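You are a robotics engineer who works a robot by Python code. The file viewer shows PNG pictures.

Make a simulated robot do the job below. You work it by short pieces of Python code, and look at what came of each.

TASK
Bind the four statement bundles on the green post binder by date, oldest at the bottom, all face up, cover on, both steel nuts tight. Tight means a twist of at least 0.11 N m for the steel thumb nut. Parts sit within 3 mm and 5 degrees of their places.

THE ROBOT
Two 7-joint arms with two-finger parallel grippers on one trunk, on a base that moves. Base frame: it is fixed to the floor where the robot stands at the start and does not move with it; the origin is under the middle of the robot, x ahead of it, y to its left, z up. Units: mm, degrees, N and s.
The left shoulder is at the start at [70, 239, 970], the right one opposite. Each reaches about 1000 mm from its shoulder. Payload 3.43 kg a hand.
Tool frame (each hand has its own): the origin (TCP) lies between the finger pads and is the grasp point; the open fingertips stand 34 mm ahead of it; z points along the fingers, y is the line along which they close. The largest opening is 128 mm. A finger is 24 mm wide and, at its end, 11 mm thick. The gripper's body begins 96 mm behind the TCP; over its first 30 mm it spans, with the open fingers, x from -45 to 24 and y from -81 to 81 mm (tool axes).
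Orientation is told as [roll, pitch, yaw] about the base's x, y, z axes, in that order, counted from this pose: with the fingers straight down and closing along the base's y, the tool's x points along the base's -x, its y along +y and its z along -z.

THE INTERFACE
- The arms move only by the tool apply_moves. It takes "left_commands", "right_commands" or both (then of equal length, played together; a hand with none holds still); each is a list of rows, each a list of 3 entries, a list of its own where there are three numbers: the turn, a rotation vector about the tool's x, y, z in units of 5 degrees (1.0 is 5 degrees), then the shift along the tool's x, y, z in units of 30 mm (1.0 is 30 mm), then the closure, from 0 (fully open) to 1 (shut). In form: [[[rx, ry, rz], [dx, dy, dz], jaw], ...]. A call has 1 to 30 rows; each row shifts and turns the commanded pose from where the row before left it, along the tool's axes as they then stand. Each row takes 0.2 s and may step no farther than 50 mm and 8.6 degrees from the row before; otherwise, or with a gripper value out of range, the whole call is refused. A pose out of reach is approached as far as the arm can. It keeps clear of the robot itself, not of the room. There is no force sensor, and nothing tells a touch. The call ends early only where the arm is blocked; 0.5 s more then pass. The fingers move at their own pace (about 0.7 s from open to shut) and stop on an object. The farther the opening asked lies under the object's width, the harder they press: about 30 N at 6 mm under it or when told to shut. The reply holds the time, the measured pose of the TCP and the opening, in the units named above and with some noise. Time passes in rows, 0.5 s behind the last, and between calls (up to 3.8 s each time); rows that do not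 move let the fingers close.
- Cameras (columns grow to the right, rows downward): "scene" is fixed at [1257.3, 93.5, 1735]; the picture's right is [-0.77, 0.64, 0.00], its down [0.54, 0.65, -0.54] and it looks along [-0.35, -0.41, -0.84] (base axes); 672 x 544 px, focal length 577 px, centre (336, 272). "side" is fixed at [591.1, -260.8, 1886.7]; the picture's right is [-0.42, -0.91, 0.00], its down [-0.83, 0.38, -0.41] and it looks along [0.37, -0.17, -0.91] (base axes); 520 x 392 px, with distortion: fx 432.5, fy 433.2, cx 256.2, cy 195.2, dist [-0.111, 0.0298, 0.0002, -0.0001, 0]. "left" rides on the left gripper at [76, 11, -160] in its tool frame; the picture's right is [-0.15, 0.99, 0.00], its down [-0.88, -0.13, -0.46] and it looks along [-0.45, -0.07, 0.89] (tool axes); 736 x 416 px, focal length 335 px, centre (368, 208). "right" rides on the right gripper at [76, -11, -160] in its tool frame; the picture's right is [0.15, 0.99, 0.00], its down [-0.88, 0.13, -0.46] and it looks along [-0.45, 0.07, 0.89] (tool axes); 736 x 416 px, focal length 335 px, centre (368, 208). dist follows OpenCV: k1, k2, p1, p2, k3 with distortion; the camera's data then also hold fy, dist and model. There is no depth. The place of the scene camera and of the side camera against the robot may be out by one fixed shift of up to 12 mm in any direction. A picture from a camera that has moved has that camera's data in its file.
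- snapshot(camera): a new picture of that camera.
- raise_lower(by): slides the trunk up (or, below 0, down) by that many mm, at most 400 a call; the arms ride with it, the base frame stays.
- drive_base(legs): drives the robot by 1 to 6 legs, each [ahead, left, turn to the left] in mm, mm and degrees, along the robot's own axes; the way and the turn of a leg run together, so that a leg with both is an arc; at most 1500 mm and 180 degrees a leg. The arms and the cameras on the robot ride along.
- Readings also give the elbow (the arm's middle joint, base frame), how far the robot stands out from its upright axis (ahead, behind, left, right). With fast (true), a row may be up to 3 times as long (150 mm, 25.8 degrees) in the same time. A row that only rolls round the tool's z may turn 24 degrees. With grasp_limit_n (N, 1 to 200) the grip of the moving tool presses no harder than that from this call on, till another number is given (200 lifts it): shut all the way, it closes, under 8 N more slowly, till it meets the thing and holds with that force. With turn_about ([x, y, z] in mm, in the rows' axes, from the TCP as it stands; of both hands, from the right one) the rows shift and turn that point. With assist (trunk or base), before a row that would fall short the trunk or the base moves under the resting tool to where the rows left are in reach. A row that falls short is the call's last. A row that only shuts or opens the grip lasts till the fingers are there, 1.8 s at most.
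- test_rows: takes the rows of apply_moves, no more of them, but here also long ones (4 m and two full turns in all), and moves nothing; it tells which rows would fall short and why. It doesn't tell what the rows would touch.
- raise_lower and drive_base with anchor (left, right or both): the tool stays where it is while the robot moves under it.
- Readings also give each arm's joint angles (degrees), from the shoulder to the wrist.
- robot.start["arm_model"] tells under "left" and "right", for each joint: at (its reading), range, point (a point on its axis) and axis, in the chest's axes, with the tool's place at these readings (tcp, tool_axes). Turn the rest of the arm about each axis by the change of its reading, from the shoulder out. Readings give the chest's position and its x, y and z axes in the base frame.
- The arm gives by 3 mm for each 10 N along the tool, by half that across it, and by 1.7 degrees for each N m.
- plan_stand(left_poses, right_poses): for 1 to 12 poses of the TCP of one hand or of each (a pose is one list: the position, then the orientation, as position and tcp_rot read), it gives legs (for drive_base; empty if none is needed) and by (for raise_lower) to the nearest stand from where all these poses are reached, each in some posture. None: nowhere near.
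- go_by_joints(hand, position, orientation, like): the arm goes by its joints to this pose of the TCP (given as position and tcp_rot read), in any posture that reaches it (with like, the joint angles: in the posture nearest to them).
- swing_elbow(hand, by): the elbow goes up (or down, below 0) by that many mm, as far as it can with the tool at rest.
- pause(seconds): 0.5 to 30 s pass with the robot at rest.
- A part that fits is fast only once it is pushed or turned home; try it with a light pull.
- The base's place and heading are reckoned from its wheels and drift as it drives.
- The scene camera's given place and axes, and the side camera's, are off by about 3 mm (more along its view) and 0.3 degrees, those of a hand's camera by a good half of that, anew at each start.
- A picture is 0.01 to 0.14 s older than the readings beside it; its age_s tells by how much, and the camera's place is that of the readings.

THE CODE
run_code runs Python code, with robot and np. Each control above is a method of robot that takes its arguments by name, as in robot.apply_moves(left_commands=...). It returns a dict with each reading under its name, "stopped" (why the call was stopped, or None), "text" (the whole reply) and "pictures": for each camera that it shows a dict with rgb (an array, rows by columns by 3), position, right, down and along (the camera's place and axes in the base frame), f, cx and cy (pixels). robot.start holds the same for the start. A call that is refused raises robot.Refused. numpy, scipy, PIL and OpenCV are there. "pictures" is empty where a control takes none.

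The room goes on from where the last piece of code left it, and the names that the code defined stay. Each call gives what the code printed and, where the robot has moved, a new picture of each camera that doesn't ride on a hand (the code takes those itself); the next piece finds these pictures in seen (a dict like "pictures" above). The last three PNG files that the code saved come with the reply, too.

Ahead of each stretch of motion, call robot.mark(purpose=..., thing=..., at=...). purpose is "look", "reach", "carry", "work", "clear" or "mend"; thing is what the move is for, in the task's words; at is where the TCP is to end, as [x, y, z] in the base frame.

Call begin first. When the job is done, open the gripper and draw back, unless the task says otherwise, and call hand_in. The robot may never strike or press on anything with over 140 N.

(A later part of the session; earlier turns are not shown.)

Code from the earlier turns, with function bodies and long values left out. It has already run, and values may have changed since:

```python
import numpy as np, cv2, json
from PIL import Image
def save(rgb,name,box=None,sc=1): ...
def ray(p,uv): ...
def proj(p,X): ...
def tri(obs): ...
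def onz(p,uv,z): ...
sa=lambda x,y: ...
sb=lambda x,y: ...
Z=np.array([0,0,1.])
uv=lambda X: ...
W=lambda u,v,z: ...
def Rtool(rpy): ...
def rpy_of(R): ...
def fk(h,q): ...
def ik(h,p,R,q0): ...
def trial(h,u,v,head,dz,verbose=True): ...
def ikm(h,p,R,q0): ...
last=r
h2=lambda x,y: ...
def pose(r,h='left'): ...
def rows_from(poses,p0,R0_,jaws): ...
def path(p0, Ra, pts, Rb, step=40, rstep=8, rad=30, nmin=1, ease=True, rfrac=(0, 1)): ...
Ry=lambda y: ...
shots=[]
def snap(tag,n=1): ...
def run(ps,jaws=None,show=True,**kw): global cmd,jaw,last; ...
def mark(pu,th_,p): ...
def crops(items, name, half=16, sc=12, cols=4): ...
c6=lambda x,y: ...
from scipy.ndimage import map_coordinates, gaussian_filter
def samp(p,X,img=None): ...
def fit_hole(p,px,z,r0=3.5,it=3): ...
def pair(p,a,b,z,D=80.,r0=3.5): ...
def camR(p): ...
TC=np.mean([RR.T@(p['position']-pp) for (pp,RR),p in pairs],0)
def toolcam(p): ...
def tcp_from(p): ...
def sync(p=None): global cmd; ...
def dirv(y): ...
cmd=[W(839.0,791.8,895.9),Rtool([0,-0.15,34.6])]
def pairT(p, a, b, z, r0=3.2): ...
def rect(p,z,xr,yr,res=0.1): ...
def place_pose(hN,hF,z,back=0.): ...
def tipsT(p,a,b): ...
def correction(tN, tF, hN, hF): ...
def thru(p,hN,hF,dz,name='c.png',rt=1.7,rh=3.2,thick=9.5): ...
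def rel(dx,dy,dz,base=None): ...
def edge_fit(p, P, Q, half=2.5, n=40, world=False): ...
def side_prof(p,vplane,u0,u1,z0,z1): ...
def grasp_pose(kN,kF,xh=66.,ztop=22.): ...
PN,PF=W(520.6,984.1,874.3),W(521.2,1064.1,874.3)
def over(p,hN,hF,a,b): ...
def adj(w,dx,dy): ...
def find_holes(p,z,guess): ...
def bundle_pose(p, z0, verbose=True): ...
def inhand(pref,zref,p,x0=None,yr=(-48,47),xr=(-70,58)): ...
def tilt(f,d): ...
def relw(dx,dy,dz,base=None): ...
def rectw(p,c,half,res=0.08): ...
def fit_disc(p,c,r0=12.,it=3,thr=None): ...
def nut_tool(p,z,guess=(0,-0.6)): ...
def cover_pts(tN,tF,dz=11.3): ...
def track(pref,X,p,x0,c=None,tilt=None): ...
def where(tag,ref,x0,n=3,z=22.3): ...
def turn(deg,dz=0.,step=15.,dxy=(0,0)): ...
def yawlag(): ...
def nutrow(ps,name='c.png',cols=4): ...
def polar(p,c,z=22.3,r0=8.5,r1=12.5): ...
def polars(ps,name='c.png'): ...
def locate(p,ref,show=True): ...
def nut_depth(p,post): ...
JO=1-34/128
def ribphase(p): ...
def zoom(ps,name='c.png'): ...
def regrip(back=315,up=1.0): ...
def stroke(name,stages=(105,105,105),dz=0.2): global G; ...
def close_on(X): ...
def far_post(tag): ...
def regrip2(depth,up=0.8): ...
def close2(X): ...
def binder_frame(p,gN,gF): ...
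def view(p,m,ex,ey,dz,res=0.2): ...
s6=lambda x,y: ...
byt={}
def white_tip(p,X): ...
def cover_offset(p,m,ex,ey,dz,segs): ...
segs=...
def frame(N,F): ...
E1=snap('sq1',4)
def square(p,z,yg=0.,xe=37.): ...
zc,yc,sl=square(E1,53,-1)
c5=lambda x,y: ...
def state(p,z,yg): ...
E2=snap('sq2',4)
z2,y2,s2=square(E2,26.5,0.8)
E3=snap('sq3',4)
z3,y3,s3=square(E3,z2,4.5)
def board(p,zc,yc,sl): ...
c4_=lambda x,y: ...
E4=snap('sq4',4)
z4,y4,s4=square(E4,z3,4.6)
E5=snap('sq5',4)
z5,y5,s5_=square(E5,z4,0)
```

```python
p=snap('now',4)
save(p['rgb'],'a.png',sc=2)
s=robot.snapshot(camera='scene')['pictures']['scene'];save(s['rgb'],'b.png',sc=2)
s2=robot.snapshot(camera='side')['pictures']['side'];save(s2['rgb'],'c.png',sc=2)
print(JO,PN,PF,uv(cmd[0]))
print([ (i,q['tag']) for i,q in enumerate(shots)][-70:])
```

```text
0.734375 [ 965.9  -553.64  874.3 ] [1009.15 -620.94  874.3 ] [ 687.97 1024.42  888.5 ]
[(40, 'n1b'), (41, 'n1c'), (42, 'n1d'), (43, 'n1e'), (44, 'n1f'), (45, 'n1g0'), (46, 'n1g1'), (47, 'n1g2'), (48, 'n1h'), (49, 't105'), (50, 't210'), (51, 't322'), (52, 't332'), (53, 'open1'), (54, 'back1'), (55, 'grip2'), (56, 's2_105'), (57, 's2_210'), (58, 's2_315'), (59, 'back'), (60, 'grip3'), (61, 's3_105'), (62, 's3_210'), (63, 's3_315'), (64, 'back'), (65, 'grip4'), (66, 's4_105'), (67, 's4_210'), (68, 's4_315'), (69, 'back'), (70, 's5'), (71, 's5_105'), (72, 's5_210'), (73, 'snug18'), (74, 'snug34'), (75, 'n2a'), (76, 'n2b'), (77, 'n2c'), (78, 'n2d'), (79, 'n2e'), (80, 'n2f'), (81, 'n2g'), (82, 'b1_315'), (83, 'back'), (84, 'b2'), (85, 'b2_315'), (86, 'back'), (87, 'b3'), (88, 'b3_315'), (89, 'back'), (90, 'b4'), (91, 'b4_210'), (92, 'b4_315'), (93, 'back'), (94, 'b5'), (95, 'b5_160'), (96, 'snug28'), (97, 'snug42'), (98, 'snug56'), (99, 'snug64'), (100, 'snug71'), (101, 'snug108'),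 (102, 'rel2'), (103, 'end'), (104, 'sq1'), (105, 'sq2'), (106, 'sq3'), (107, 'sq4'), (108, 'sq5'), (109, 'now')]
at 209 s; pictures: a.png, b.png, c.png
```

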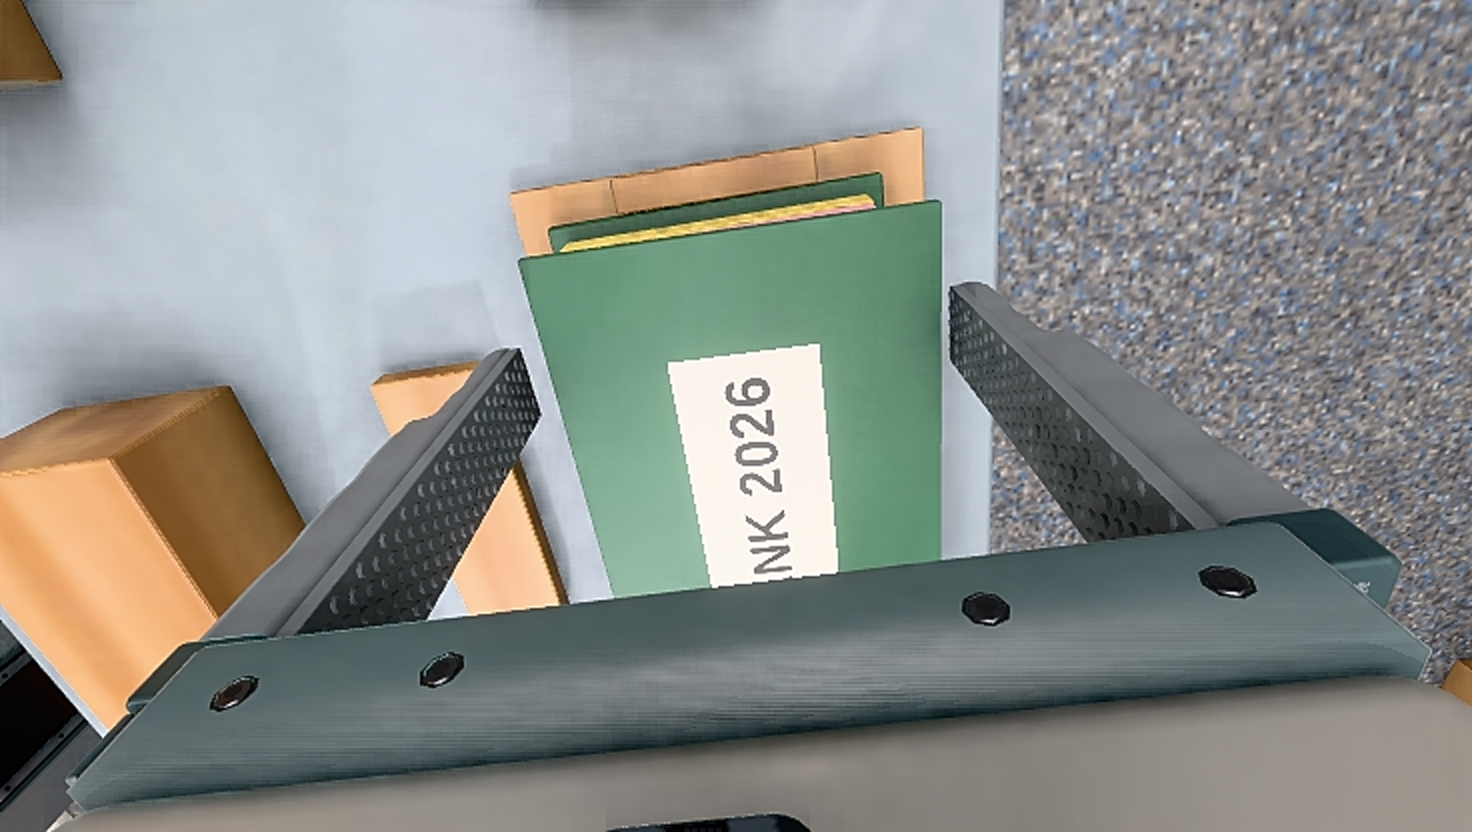

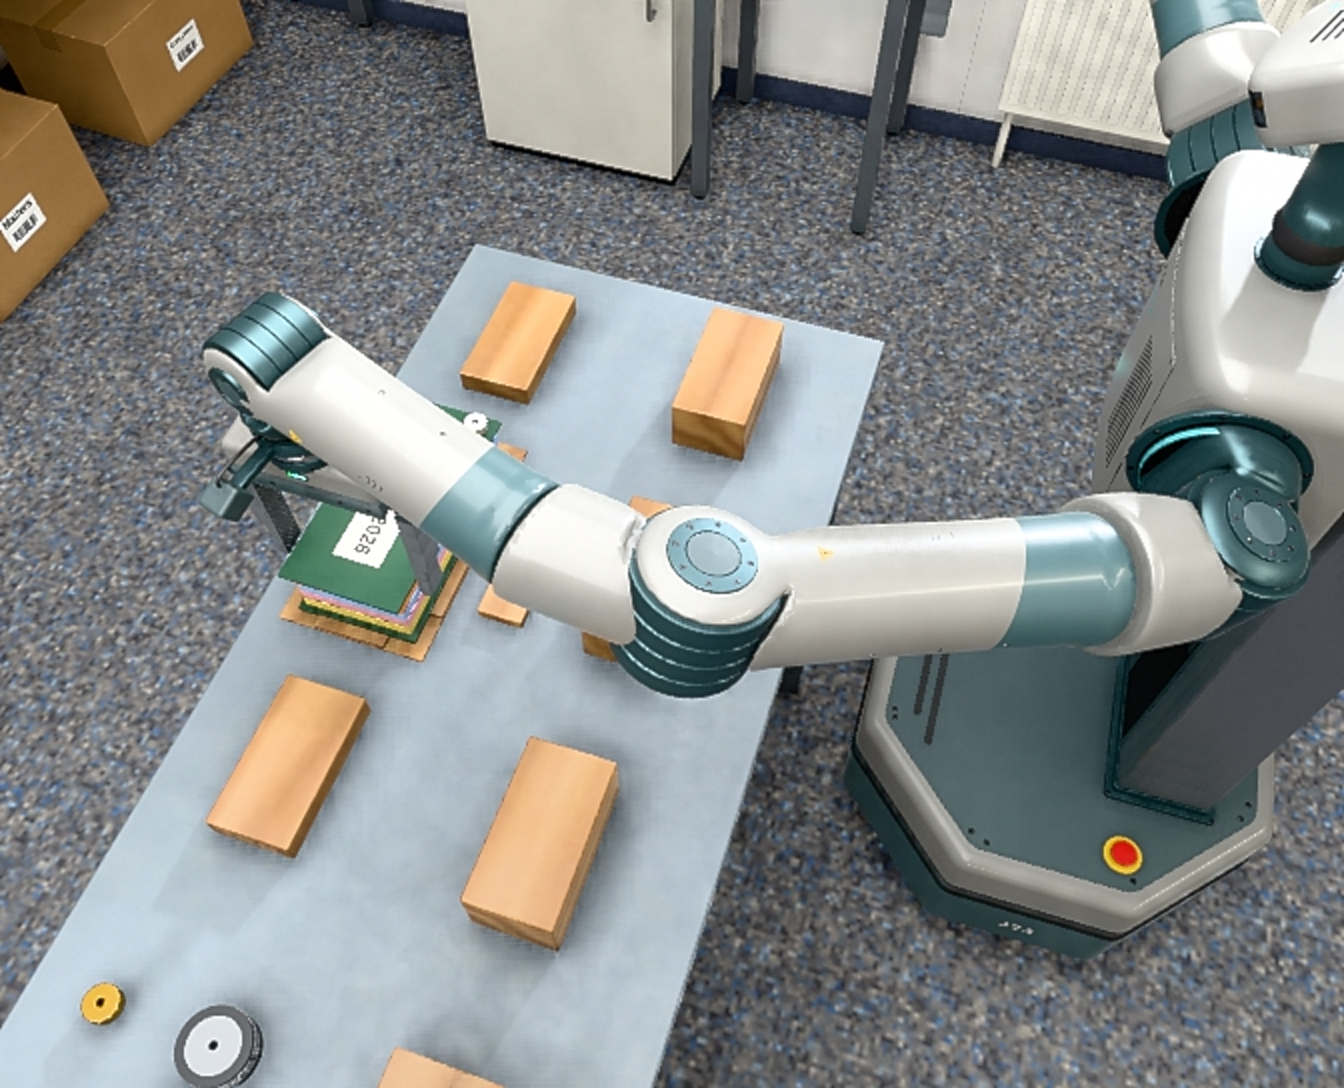

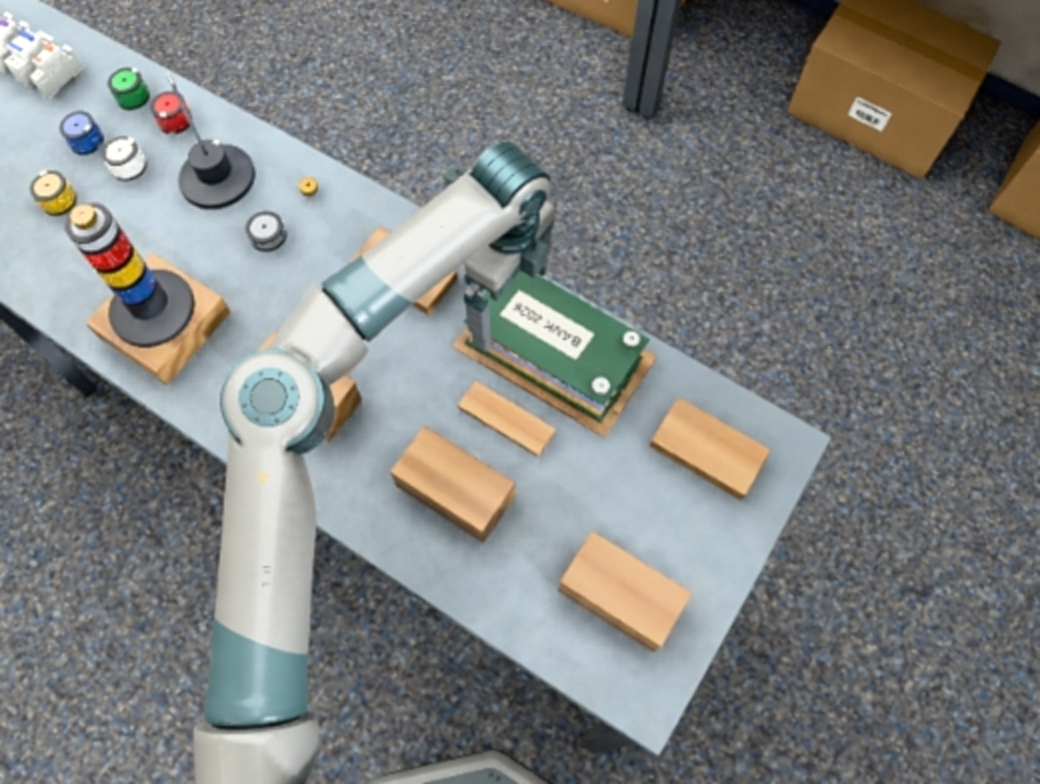

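```python
print([ (i,q['tag']) for i,q in enumerate(shots)][:42])
z,yc,sl=square(p,25.3,2.);board(p,z,yc,sl)
ss=np.mean([robot.snapshot(camera='scene')['pictures']['scene']['rgb'].astype(float) for _ in range(8)],0).round().astype(np.uint8)
save(ss,'a.png',(130,235,250,340),10)
save(p['rgb'],'b.png',(245,55,480,150),6)
for i in (103,104): print(shots[i]['tag'],uv(shots[i]['cmd'][0]),rpy_of(shots[i]['cmd'][1]))
Image.fromarray(np.vstack([shots[103]['rgb'],shots[104]['rgb']])).resize((1104,1248)).save('c.png')
```

```text
[(0, 'posts1'), (1, 'posts2'), (2, 'yellow1'), (3, 'yellow2'), (4, 'yellow3'), (5, 'y_pre'), (6, 'y_over'), (7, 'y_over2'), (8, 'y_in'), (9, 'y_down'), (10, 'y_rel'), (11, 'pink1'), (12, 'pink2'), (13, 'pink3'), (14, 'pink4'), (15, 'pink5'), (16, 'pink6'), (17, 'blue1'), (18, 'blue2'), (19, 'blue3'), (20, 'blue4'), (21, 'blue5'), (22, 'blue6'), (23, 'or1'), (24, 'or2'), (25, 'or3'), (26, 'or4'), (27, 'or5'), (28, 'or6'), (29, 'or7'), (30, 'or8'), (31, 'or9'), (32, 'or10'), (33, 'cv1'), (34, 'cv2'), (35, 'cv3'), (36, 'cv4'), (37, 'cv5'), (38, 'cv6'), (39, 'n1a'), (40, 'n1b'), (41, 'n1c')]
cover z 25.6 w 117.00 centre y(0) 1.61 slope 0.60 0.72
   board edges 54.71 -61.14 w 115.9 centre -3.22 | cover centre there 2.01 | end offset 5.23 end x 39.00
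end [ 470.  880. 1000.] [  0.   0. 162.]
sq1 [ 688. 1029.  915.] [   0.     0.  -147.3]
at 209 s; pictures: a.png, b.png, c.png
```

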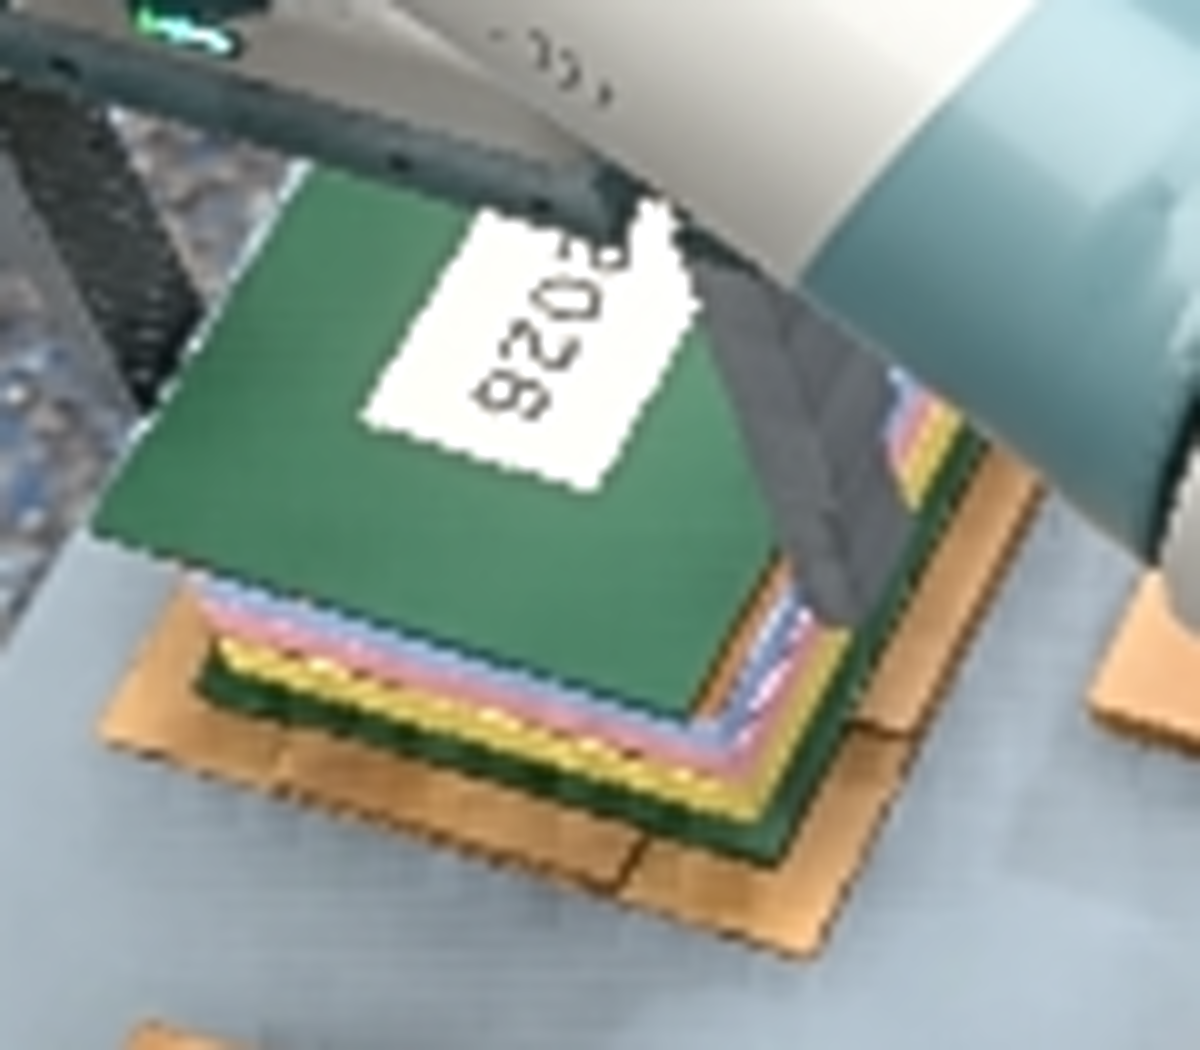

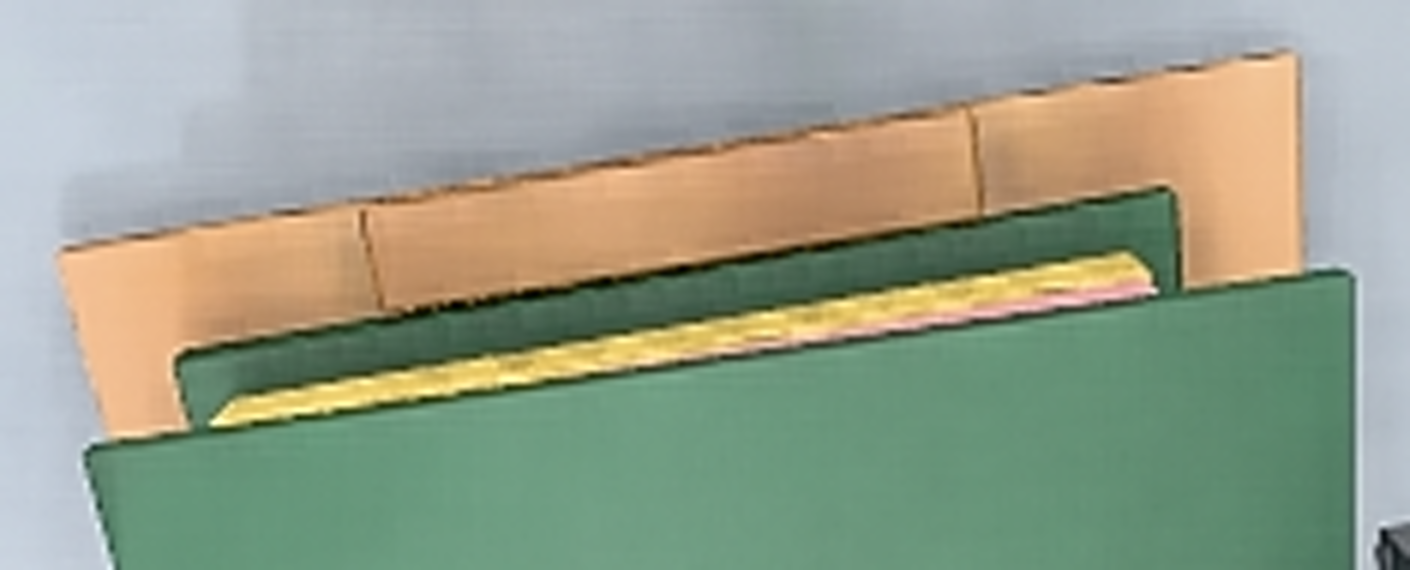

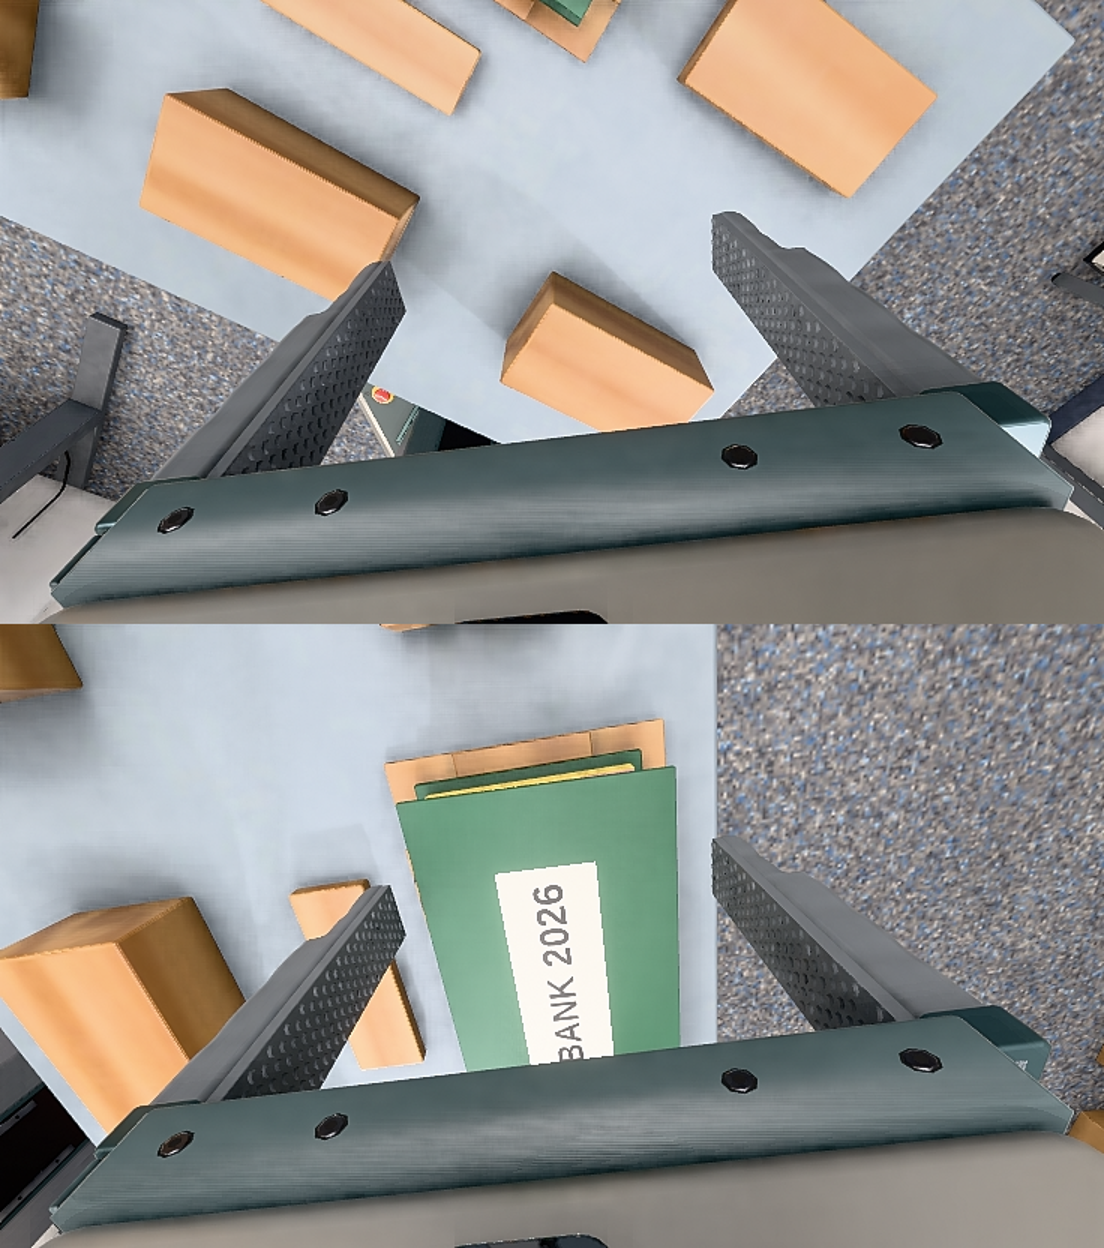

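```python
for i in (70,72,73,74,94,95,96,97,98,99,100,101,102):
    q=shots[i];P_,R_=tcp_from(q)
    c=fit_disc(toolcam(q),[0.4,-0.7,23.5],10.3)
    print(q['tag'],'cmd',uv(q['cmd'][0]),'yaw %.1f'%rpy_of(q['cmd'][1])[2],'read',uv(P_),'%.1f'%rpy_of(R_)[2],'nut',c[0],'%.2f'%c[1],'ph',np.round(ribphase(q),1))
nutrow([shots[i] for i in (70,72,73,74,94,95,96,97,98,99,100,101,102)],'c.png',5)
```

```text
s5 cmd [521.81 985.64 897.3 ] yaw 61.0 read [521.74 985.5  900.02] 61.1 nut [ 0.69 -0.57 23.5 ] 10.22 ph [23.  13.7]
s5_210 cmd [521.81 985.64 896.9 ] yaw -149.0 read [521.11 985.3  900.91] -148.9 nut [ 0.1 -0.8 23.5] 10.35 ph [ 1.7 16.2]
snug18 cmd [521.81 985.64 896.9 ] yaw -167.0 read [522.91 987.85 900.62] -166.8 nut [-0.26 -0.59 23.5 ] 10.41 ph [12.7 18. ]
snug34 cmd [521.81 985.64 896.9 ] yaw 177.0 read [521.53 985.82 900.62] 177.6 nut [-0.55 -0.43 23.5 ] 10.35 ph [ 4.  17.9]
b5 cmd [ 523.15 1064.7   896.8 ] yaw 70.0 read [ 523.35 1064.1   899.14] 70.2 nut [ 0.89 -0.67 23.5 ] 10.24 ph [22.1 20.5]
b5_160 cmd [ 523.15 1064.7   896.5 ] yaw -90.0 read [ 523.8  1065.8   898.82] -90.1 nut [ 1.21 -0.59 23.5 ] 10.27 ph [22. 13.]
snug28 cmd [ 523.15 1064.7   896.5 ] yaw -118.0 read [ 522.16 1065.94  898.77] -117.9 nut [ 1.13 -0.71 23.5 ] 10.25 ph [22.5 14.6]
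snug42 cmd [ 523.15 1064.7   896.5 ] yaw -132.0 read [ 522.18 1065.65  899.19] -131.9 nut [ 1.09 -0.73 23.5 ] 10.30 ph [22.9 12.9]
snug56 cmd [ 523.15 1064.7   896.5 ] yaw -146.0 read [ 522.9  1064.27  899.14] -145.8 nut [ 0.77 -0.7  23.5 ] 10.25 ph [18.6  9.1]
snug64 cmd [ 523.15 1064.7   896.5 ] yaw -154.0 read [ 523.38 1065.53  898.11] -153.9 nut [-0.26 -0.8  23.5 ] 10.27 ph [14.7 13.1]
snug71 cmd [ 523.15 1064.7   896.5 ] yaw -161.0 read [ 523.41 1066.4   899.94] -160.7 nut [-1.15 -0.76 23.5 ] 10.26 ph [ 7.8 16. ]
snug108 cmd [ 523.15 1064.7   896.5 ] yaw 162.0 read [ 522.26 1064.54  900.59] 162.2 nut [ 0.72 -0.71 23.5 ] 10.14 ph [ 2.  14.9]
rel2 cmd [ 523.15 1064.7   896.5 ] yaw 162.0 read [ 523.42 1065.07  899.35] 162.3 nut [-0.43  0.21 23.5 ] 10.44 ph [ 1.9 15.6]
at 209 s; pictures: c.png
```

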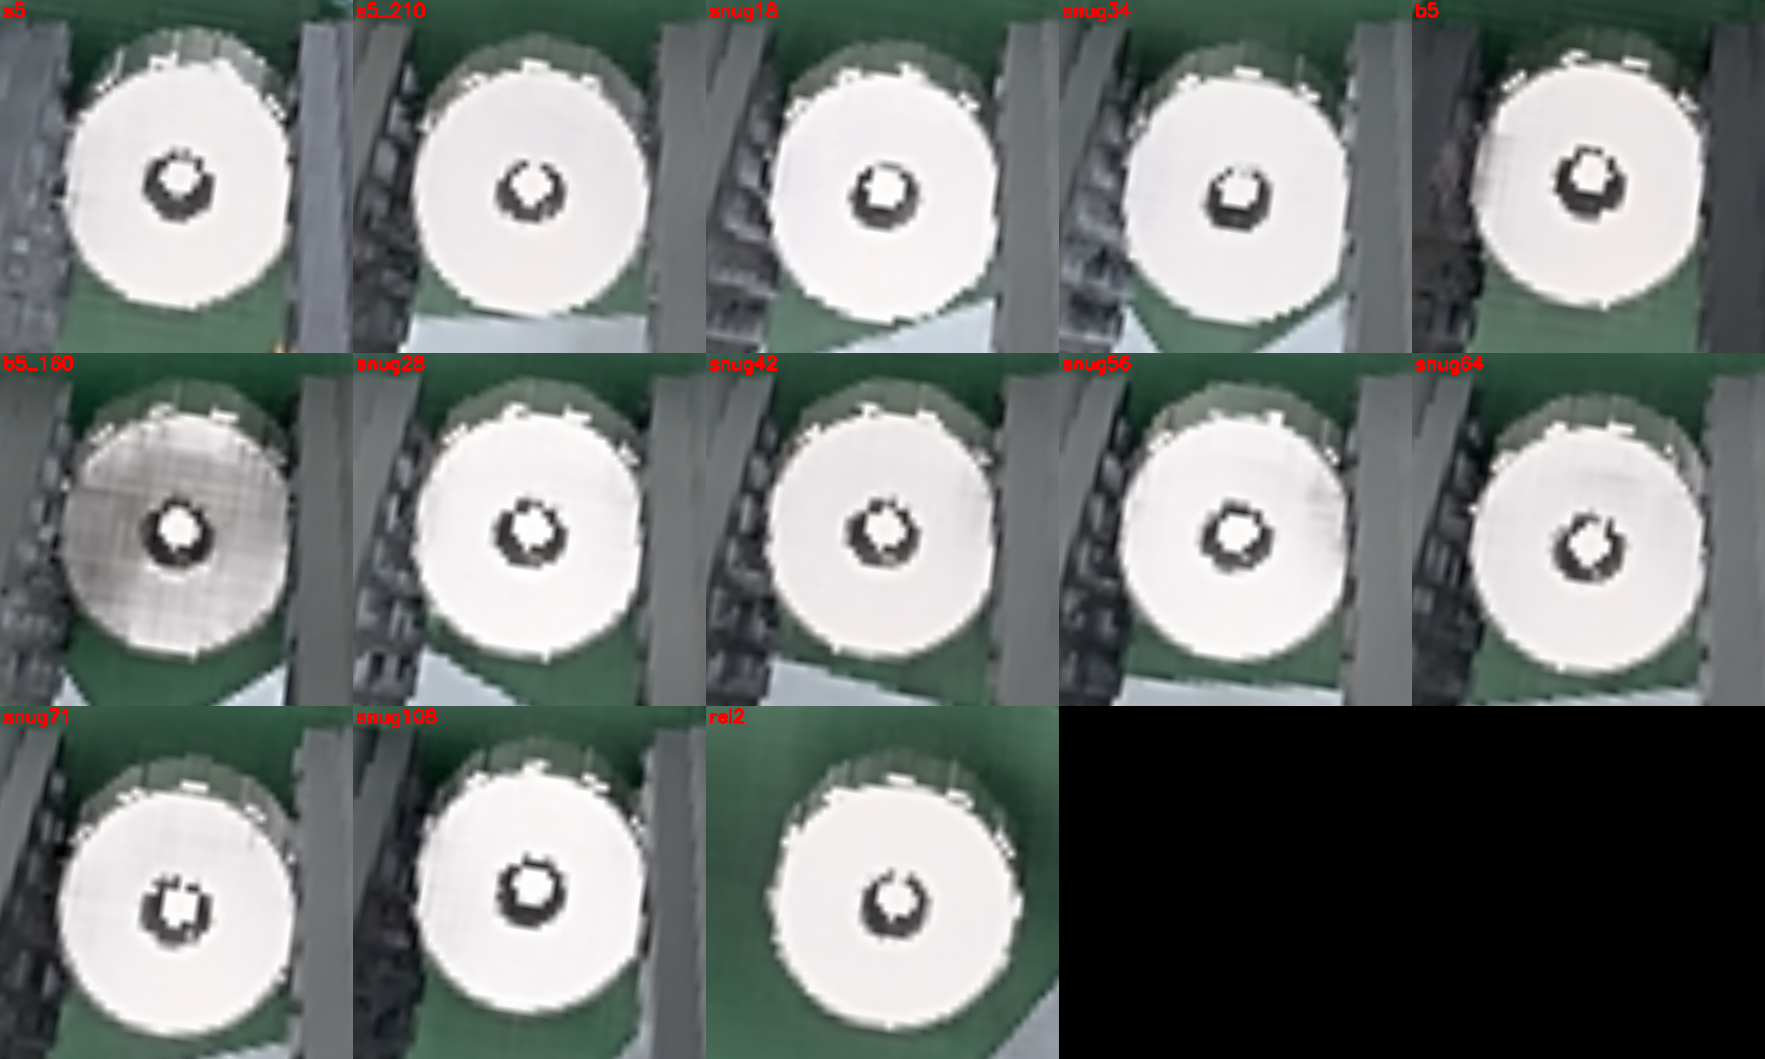

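```python
tgt=W(522.8,1064.5,901.5)
mark('mend','far steel nut (ease it so the cover can be squared)',tgt)
a=uv(cmd[0])
ps=[(W(a[0],a[1],900),cmd[1]),(W(a[0],a[1],917),cmd[1])]
p2=path(ps[-1][0],cmd[1],[W(a[0]-8,a[1]+2,930),W(522.8,1064.5,930),tgt],Ry(-147),step=38,rad=14)
js=[0,0]+list(np.minimum(JO,np.linspace(0,1,len(p2))*1.15))
for x,j in zip(ps+p2,js): print(uv(x[0]),round(j,2))
run(ps+p2,js)
p=snap('m_far',4);t=toolcam(p)
z=(tcp_from(p)[0][2]+last['left_position'][2])/2-875.5
c,r,e,n=fit_disc(t,[0.4,-0.7,z],10.3);print('nut',c,r,e,n,ribphase(p))
save(p['rgb'],'a.png',sc=2)
```

```text
[ 687.97 1024.42  900.  ] 0
[ 687.97 1024.42  917.  ] 0
[ 677.09 1027.11  928.53] 0.0
[ 645.06 1034.88  930.  ] 0.19
[ 612.88 1042.68  930.  ] 0.38
[ 580.7  1050.47  930.  ] 0.57
[ 548.52 1058.27  930.  ] 0.73
[ 522.9  1064.48  918.05] 0.73
[ 522.8 1064.5  901.5] 0.73
t 212.1 at [ 523.03 1063.91  904.8 ] rot [-0.1, 0.2, -147.3] err [ 0.23 -0.59  3.3 ] w 34.3 q [106.7, 16.5, -99.9, 42.2, 104.4, -98.3, -65.8] stop None
nut [ 0.75 -0.55 28.76] 10.485275010300816 0.13888881236997008 120 (np.float64(20.159253724196898), np.float64(6.316731581467115))
at 212 s; pictures: scene, side, a.png
```

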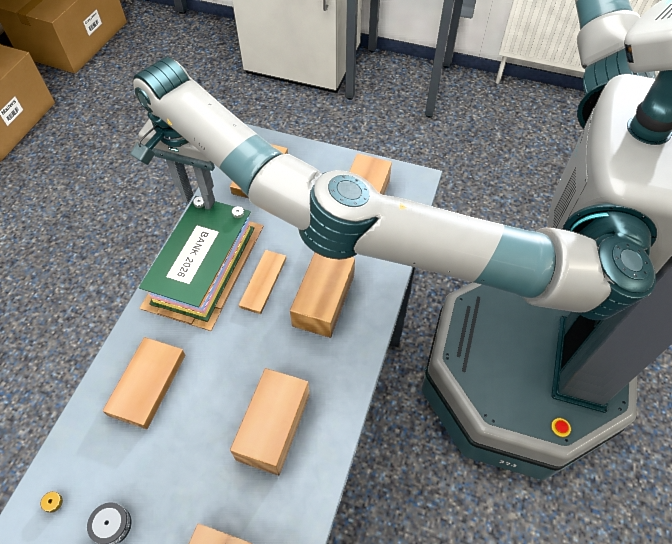

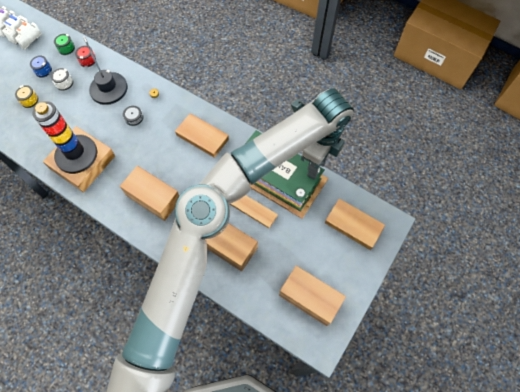

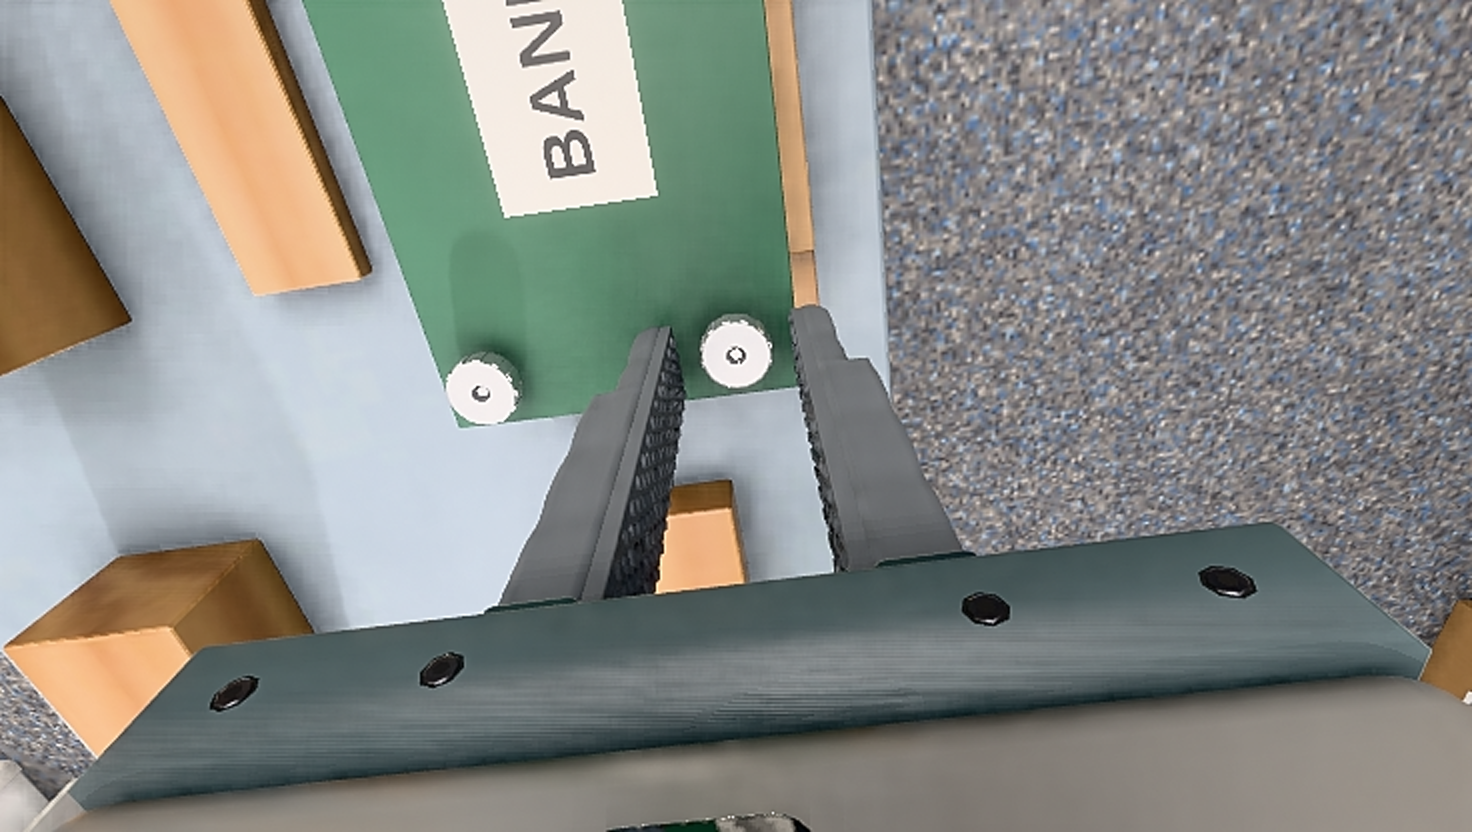

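```python
mark('mend','far steel nut (ease it so the cover can be squared)',cmd[0]-4.3*Z)
run([rel(0.1,0.05,4.3),rel(0.1,0.05,4.3)],[0.78,1.0],grasp_limit_n=28)
G=[snap('mf0',4)];print(ribphase(G[0]),fit_disc(toolcam(G[0]),[0.4,-0.7,24.5],10.3))
run(turn(-60,-0.1,step=12))
G.append(snap('mf60',4));print(ribphase(G[-1]),fit_disc(toolcam(G[-1]),[0.4,-0.7,24.5],10.3),yawlag())
nutrow(G,'c.png',2);save(G[-1]['rgb'],'a.png',sc=2)
```

```text
t 212.8 at [ 523.02 1064.49  903.1 ] rot [0.0, 0.1, -147.0] err [ 0.12 -0.06  5.9 ] w 18.4 q [106.5, 16.6, -99.8, 42.3, 104.2, -98.2, -65.5] stop None
(np.float64(21.97230144663426), np.float64(9.160091544861215)) (array([ 0.99, -0.57, 24.5 ]), np.float64(10.140546732616727), np.float64(0.15990372516412155), 120)
t 214.4 at [ 522.73 1064.19  903.  ] rot [0.4, -0.2, -87.3] err [-0.17 -0.35  5.7 ] w 18.4 q [108.2, 16.5, -104.2, 42.7, 107.9, -96.4, -6.0] stop None
(np.float64(23.613650635222132), np.float64(8.1929663280562)) (array([ 1.11, -0.42, 24.5 ]), np.float64(10.139586782389213), np.float64(0.15748851770421535), 112) -0.2999999999998977
at 214 s; pictures: scene, side, c.png, a.png
```

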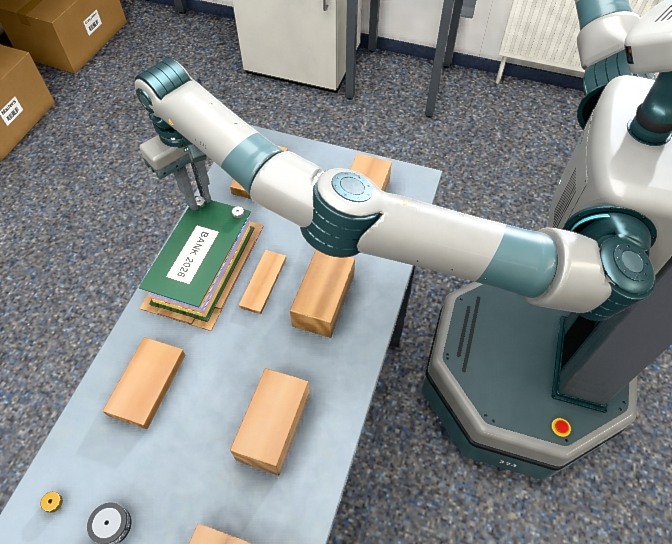

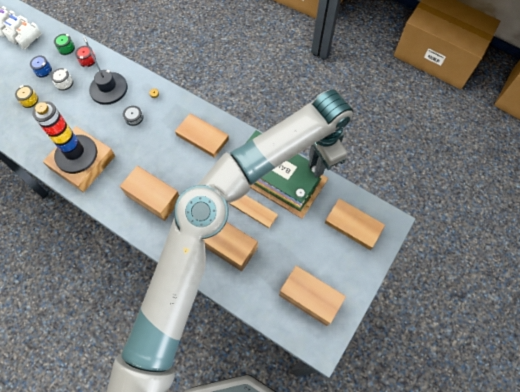

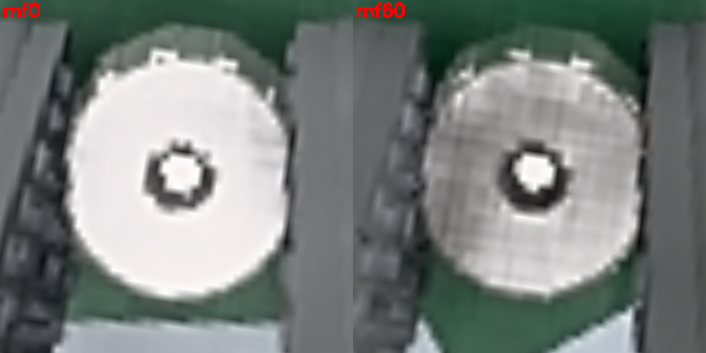

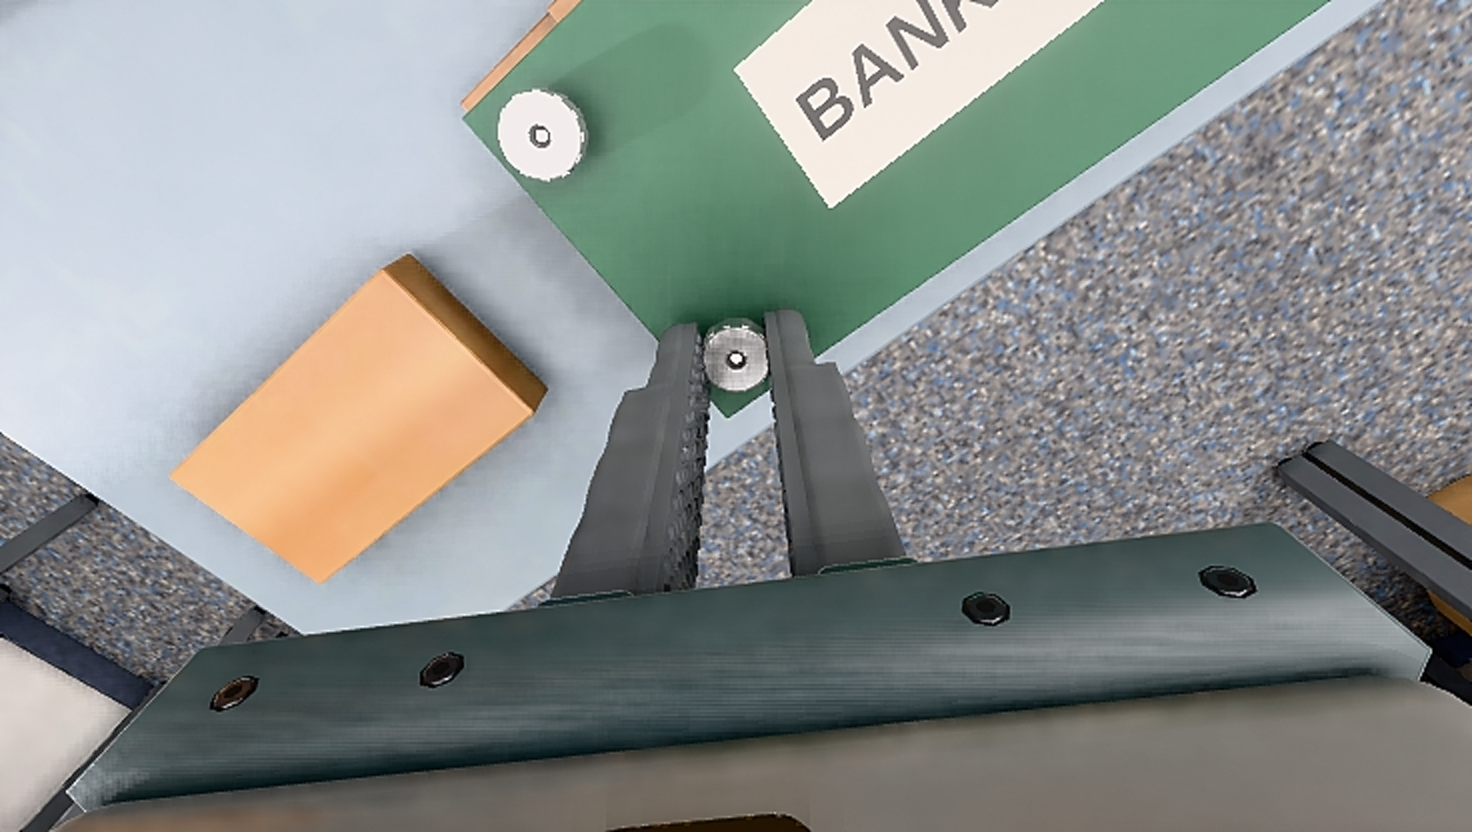

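```python
q=shots[-3];print(q['tag']);t=toolcam(q)
m,ex,ey=binder_frame(q,onz(t,np.array([482,390])/2.,28.8),onz(t,np.array([736,354])/2.,28.8))
print(m,ex,ey);d=uv(q['cmd'][1]@(ey*80));print('near - far',d)
NF=np.array([522.9,1064.5]);NN=NF+d[:2]+[0,0.5];print(NN)
tgt=W(*NN,897.8)
mark('mend','near steel nut (ease it so the cover can be squared)',tgt)
run([rel(0,0,-2.5)],[JO])
a=uv(cmd[0])
ps=[(W(a[0],a[1],915),cmd[1])]
p2=path(ps[-1][0],cmd[1],[W(a[0],a[1],927),W(*NN,927),W(*NN,914)],Ry(-134),step=25,rad=12)
ps=ps+p2+[(W(*NN,903),Ry(-134)),(tgt,Ry(-134))]
for x in ps: print(uv(x[0]),rpy_of(x[1])[2].round(1))
run(ps)
p=snap('m_near',4);t=toolcam(p)
z=(tcp_from(p)[0][2]+last['left_position'][2])/2-875.5
c,r,e,n=fit_disc(t,[0.4,-0.7,z],10.3);print('nut',c,r,e,n,ribphase(p))
save(p['rgb'],'a.png',sc=2)
```

```text
m_far
[  0.61 -40.5   27.98] [-1.    0.01  0.  ] [-0.01 -1.    0.  ]
near - far [ -1.87 -79.98   0.  ]
[521.03 985.02]
t 215.2 at [ 523.85 1064.67  901.1 ] rot [0.0, 0.2, -87.2] err [0.95 0.12 1.3 ] w 33.5 q [107.9, 16.1, -104.1, 41.8, 108.0, -96.9, -6.5] stop None
[ 522.9  1064.55  915.  ] -87.0
[ 522.89 1064.08  923.11] -90.9
[ 522.53 1048.91  927.  ] -98.7
[ 522.15 1032.55  927.  ] -106.6
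[ 521.76 1016.18  927.  ] -114.4
[521.38 999.81 927.  ] -122.2
[521.04 985.28 922.16] -130.1
[521.03 985.02 914.  ] -134.0
[521.03 985.02 903.  ] -134.0
[521.03 985.02 897.8 ] -134.0
t 217.6 at [522.37 984.11 898.5 ] rot [-0.1, 0.2, -134.0] err [ 1.34 -0.91  0.7 ] w 33.5 q [109.4, 29.1, -99.5, 72.0, 105.9, -95.4, -35.6] stop None
nut [-0.16 -1.37 23.11] 10.633881545302739 0.15451314309700148 120 (np.float64(24.035596644827127), np.float64(15.276995399363646))
at 218 s; pictures: scene, side, a.png
```

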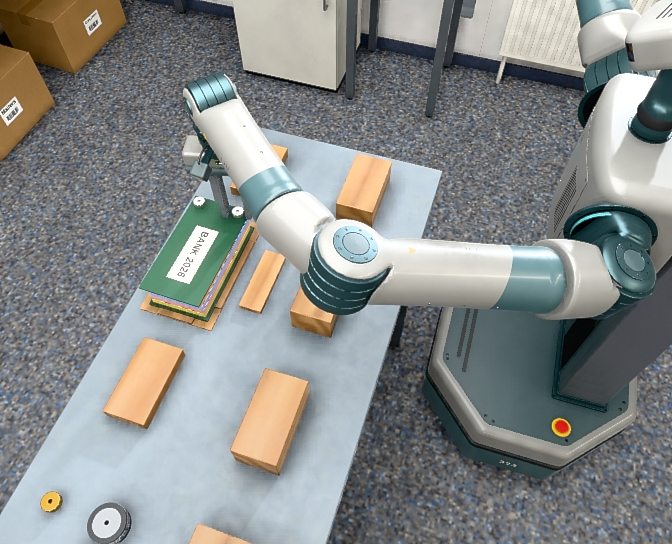

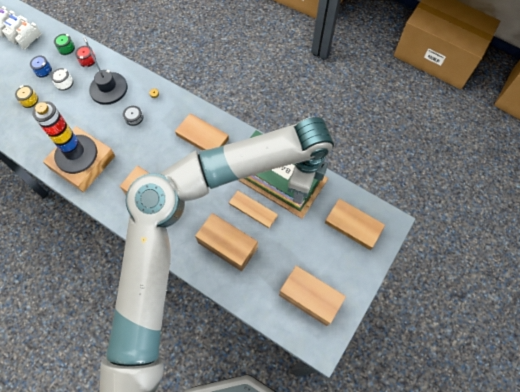

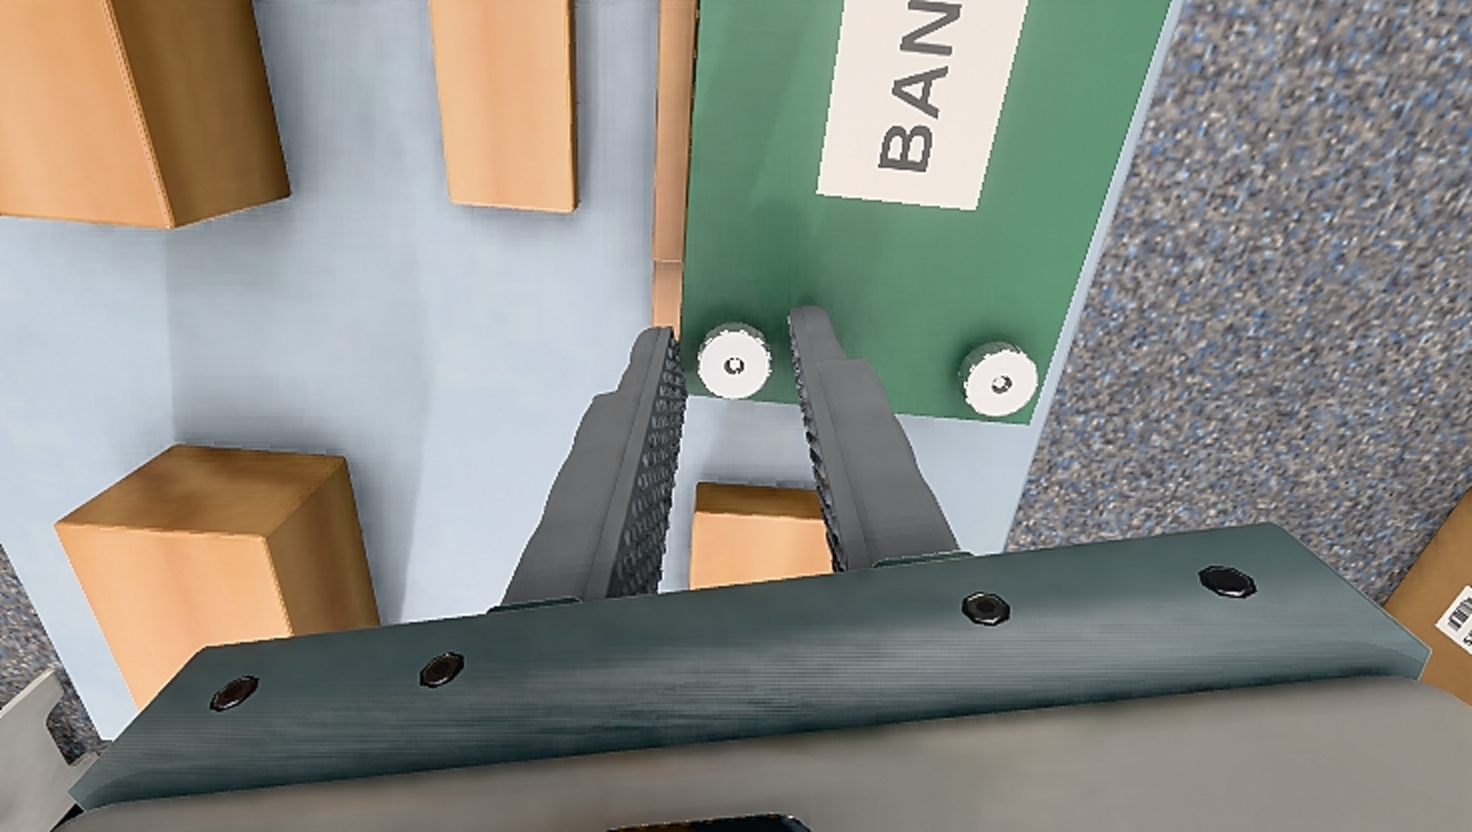

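```python
run([rel(-0.4,-0.55,-1.6),rel(-0.4,-0.55,-1.6)],[0.76,1.0],grasp_limit_n=28)
G=[snap('mn0',4)];print(ribphase(G[0]),fit_disc(toolcam(G[0]),[0.4,-0.7,24.5],10.3))
run(turn(-60,-0.1,step=12))
G.append(snap('mn60',4));print(ribphase(G[-1]),fit_disc(toolcam(G[-1]),[0.4,-0.7,24.5],10.3),yawlag())
nutrow(G,'c.png',2);save(G[-1]['rgb'],'a.png',sc=2)
```

```text
t 219.0 at [522.94 986.01 898.2 ] rot [-0.1, 0.2, -133.8] err [ 2.43  1.43 -1.2 ] w 18.6 q [109.4, 28.9, -99.4, 71.8, 105.9, -95.5, -35.5] stop None
(np.float64(24.467332015383256), np.float64(10.416612873154392)) (array([-1.02, -1.03, 24.5 ]), np.float64(10.445115935942283), np.float64(0.2406037398468195), 120)
t 221.0 at [522.87 985.37 898.4 ] rot [0.1, 0.2, -74.3] err [ 2.36  0.79 -1.1 ] w 18.6 q [112.5, 28.4, -105.3, 72.0, 109.8, -92.3, 23.2] stop None
(np.float64(22.592634661285743), np.float64(8.667290584181346)) (array([-0.74, -0.61, 24.5 ]), np.float64(10.268524184709962), np.float64(0.19117044895996305), 120) -0.2999999999999545
at 221 s; pictures: scene, side, c.png, a.png
```

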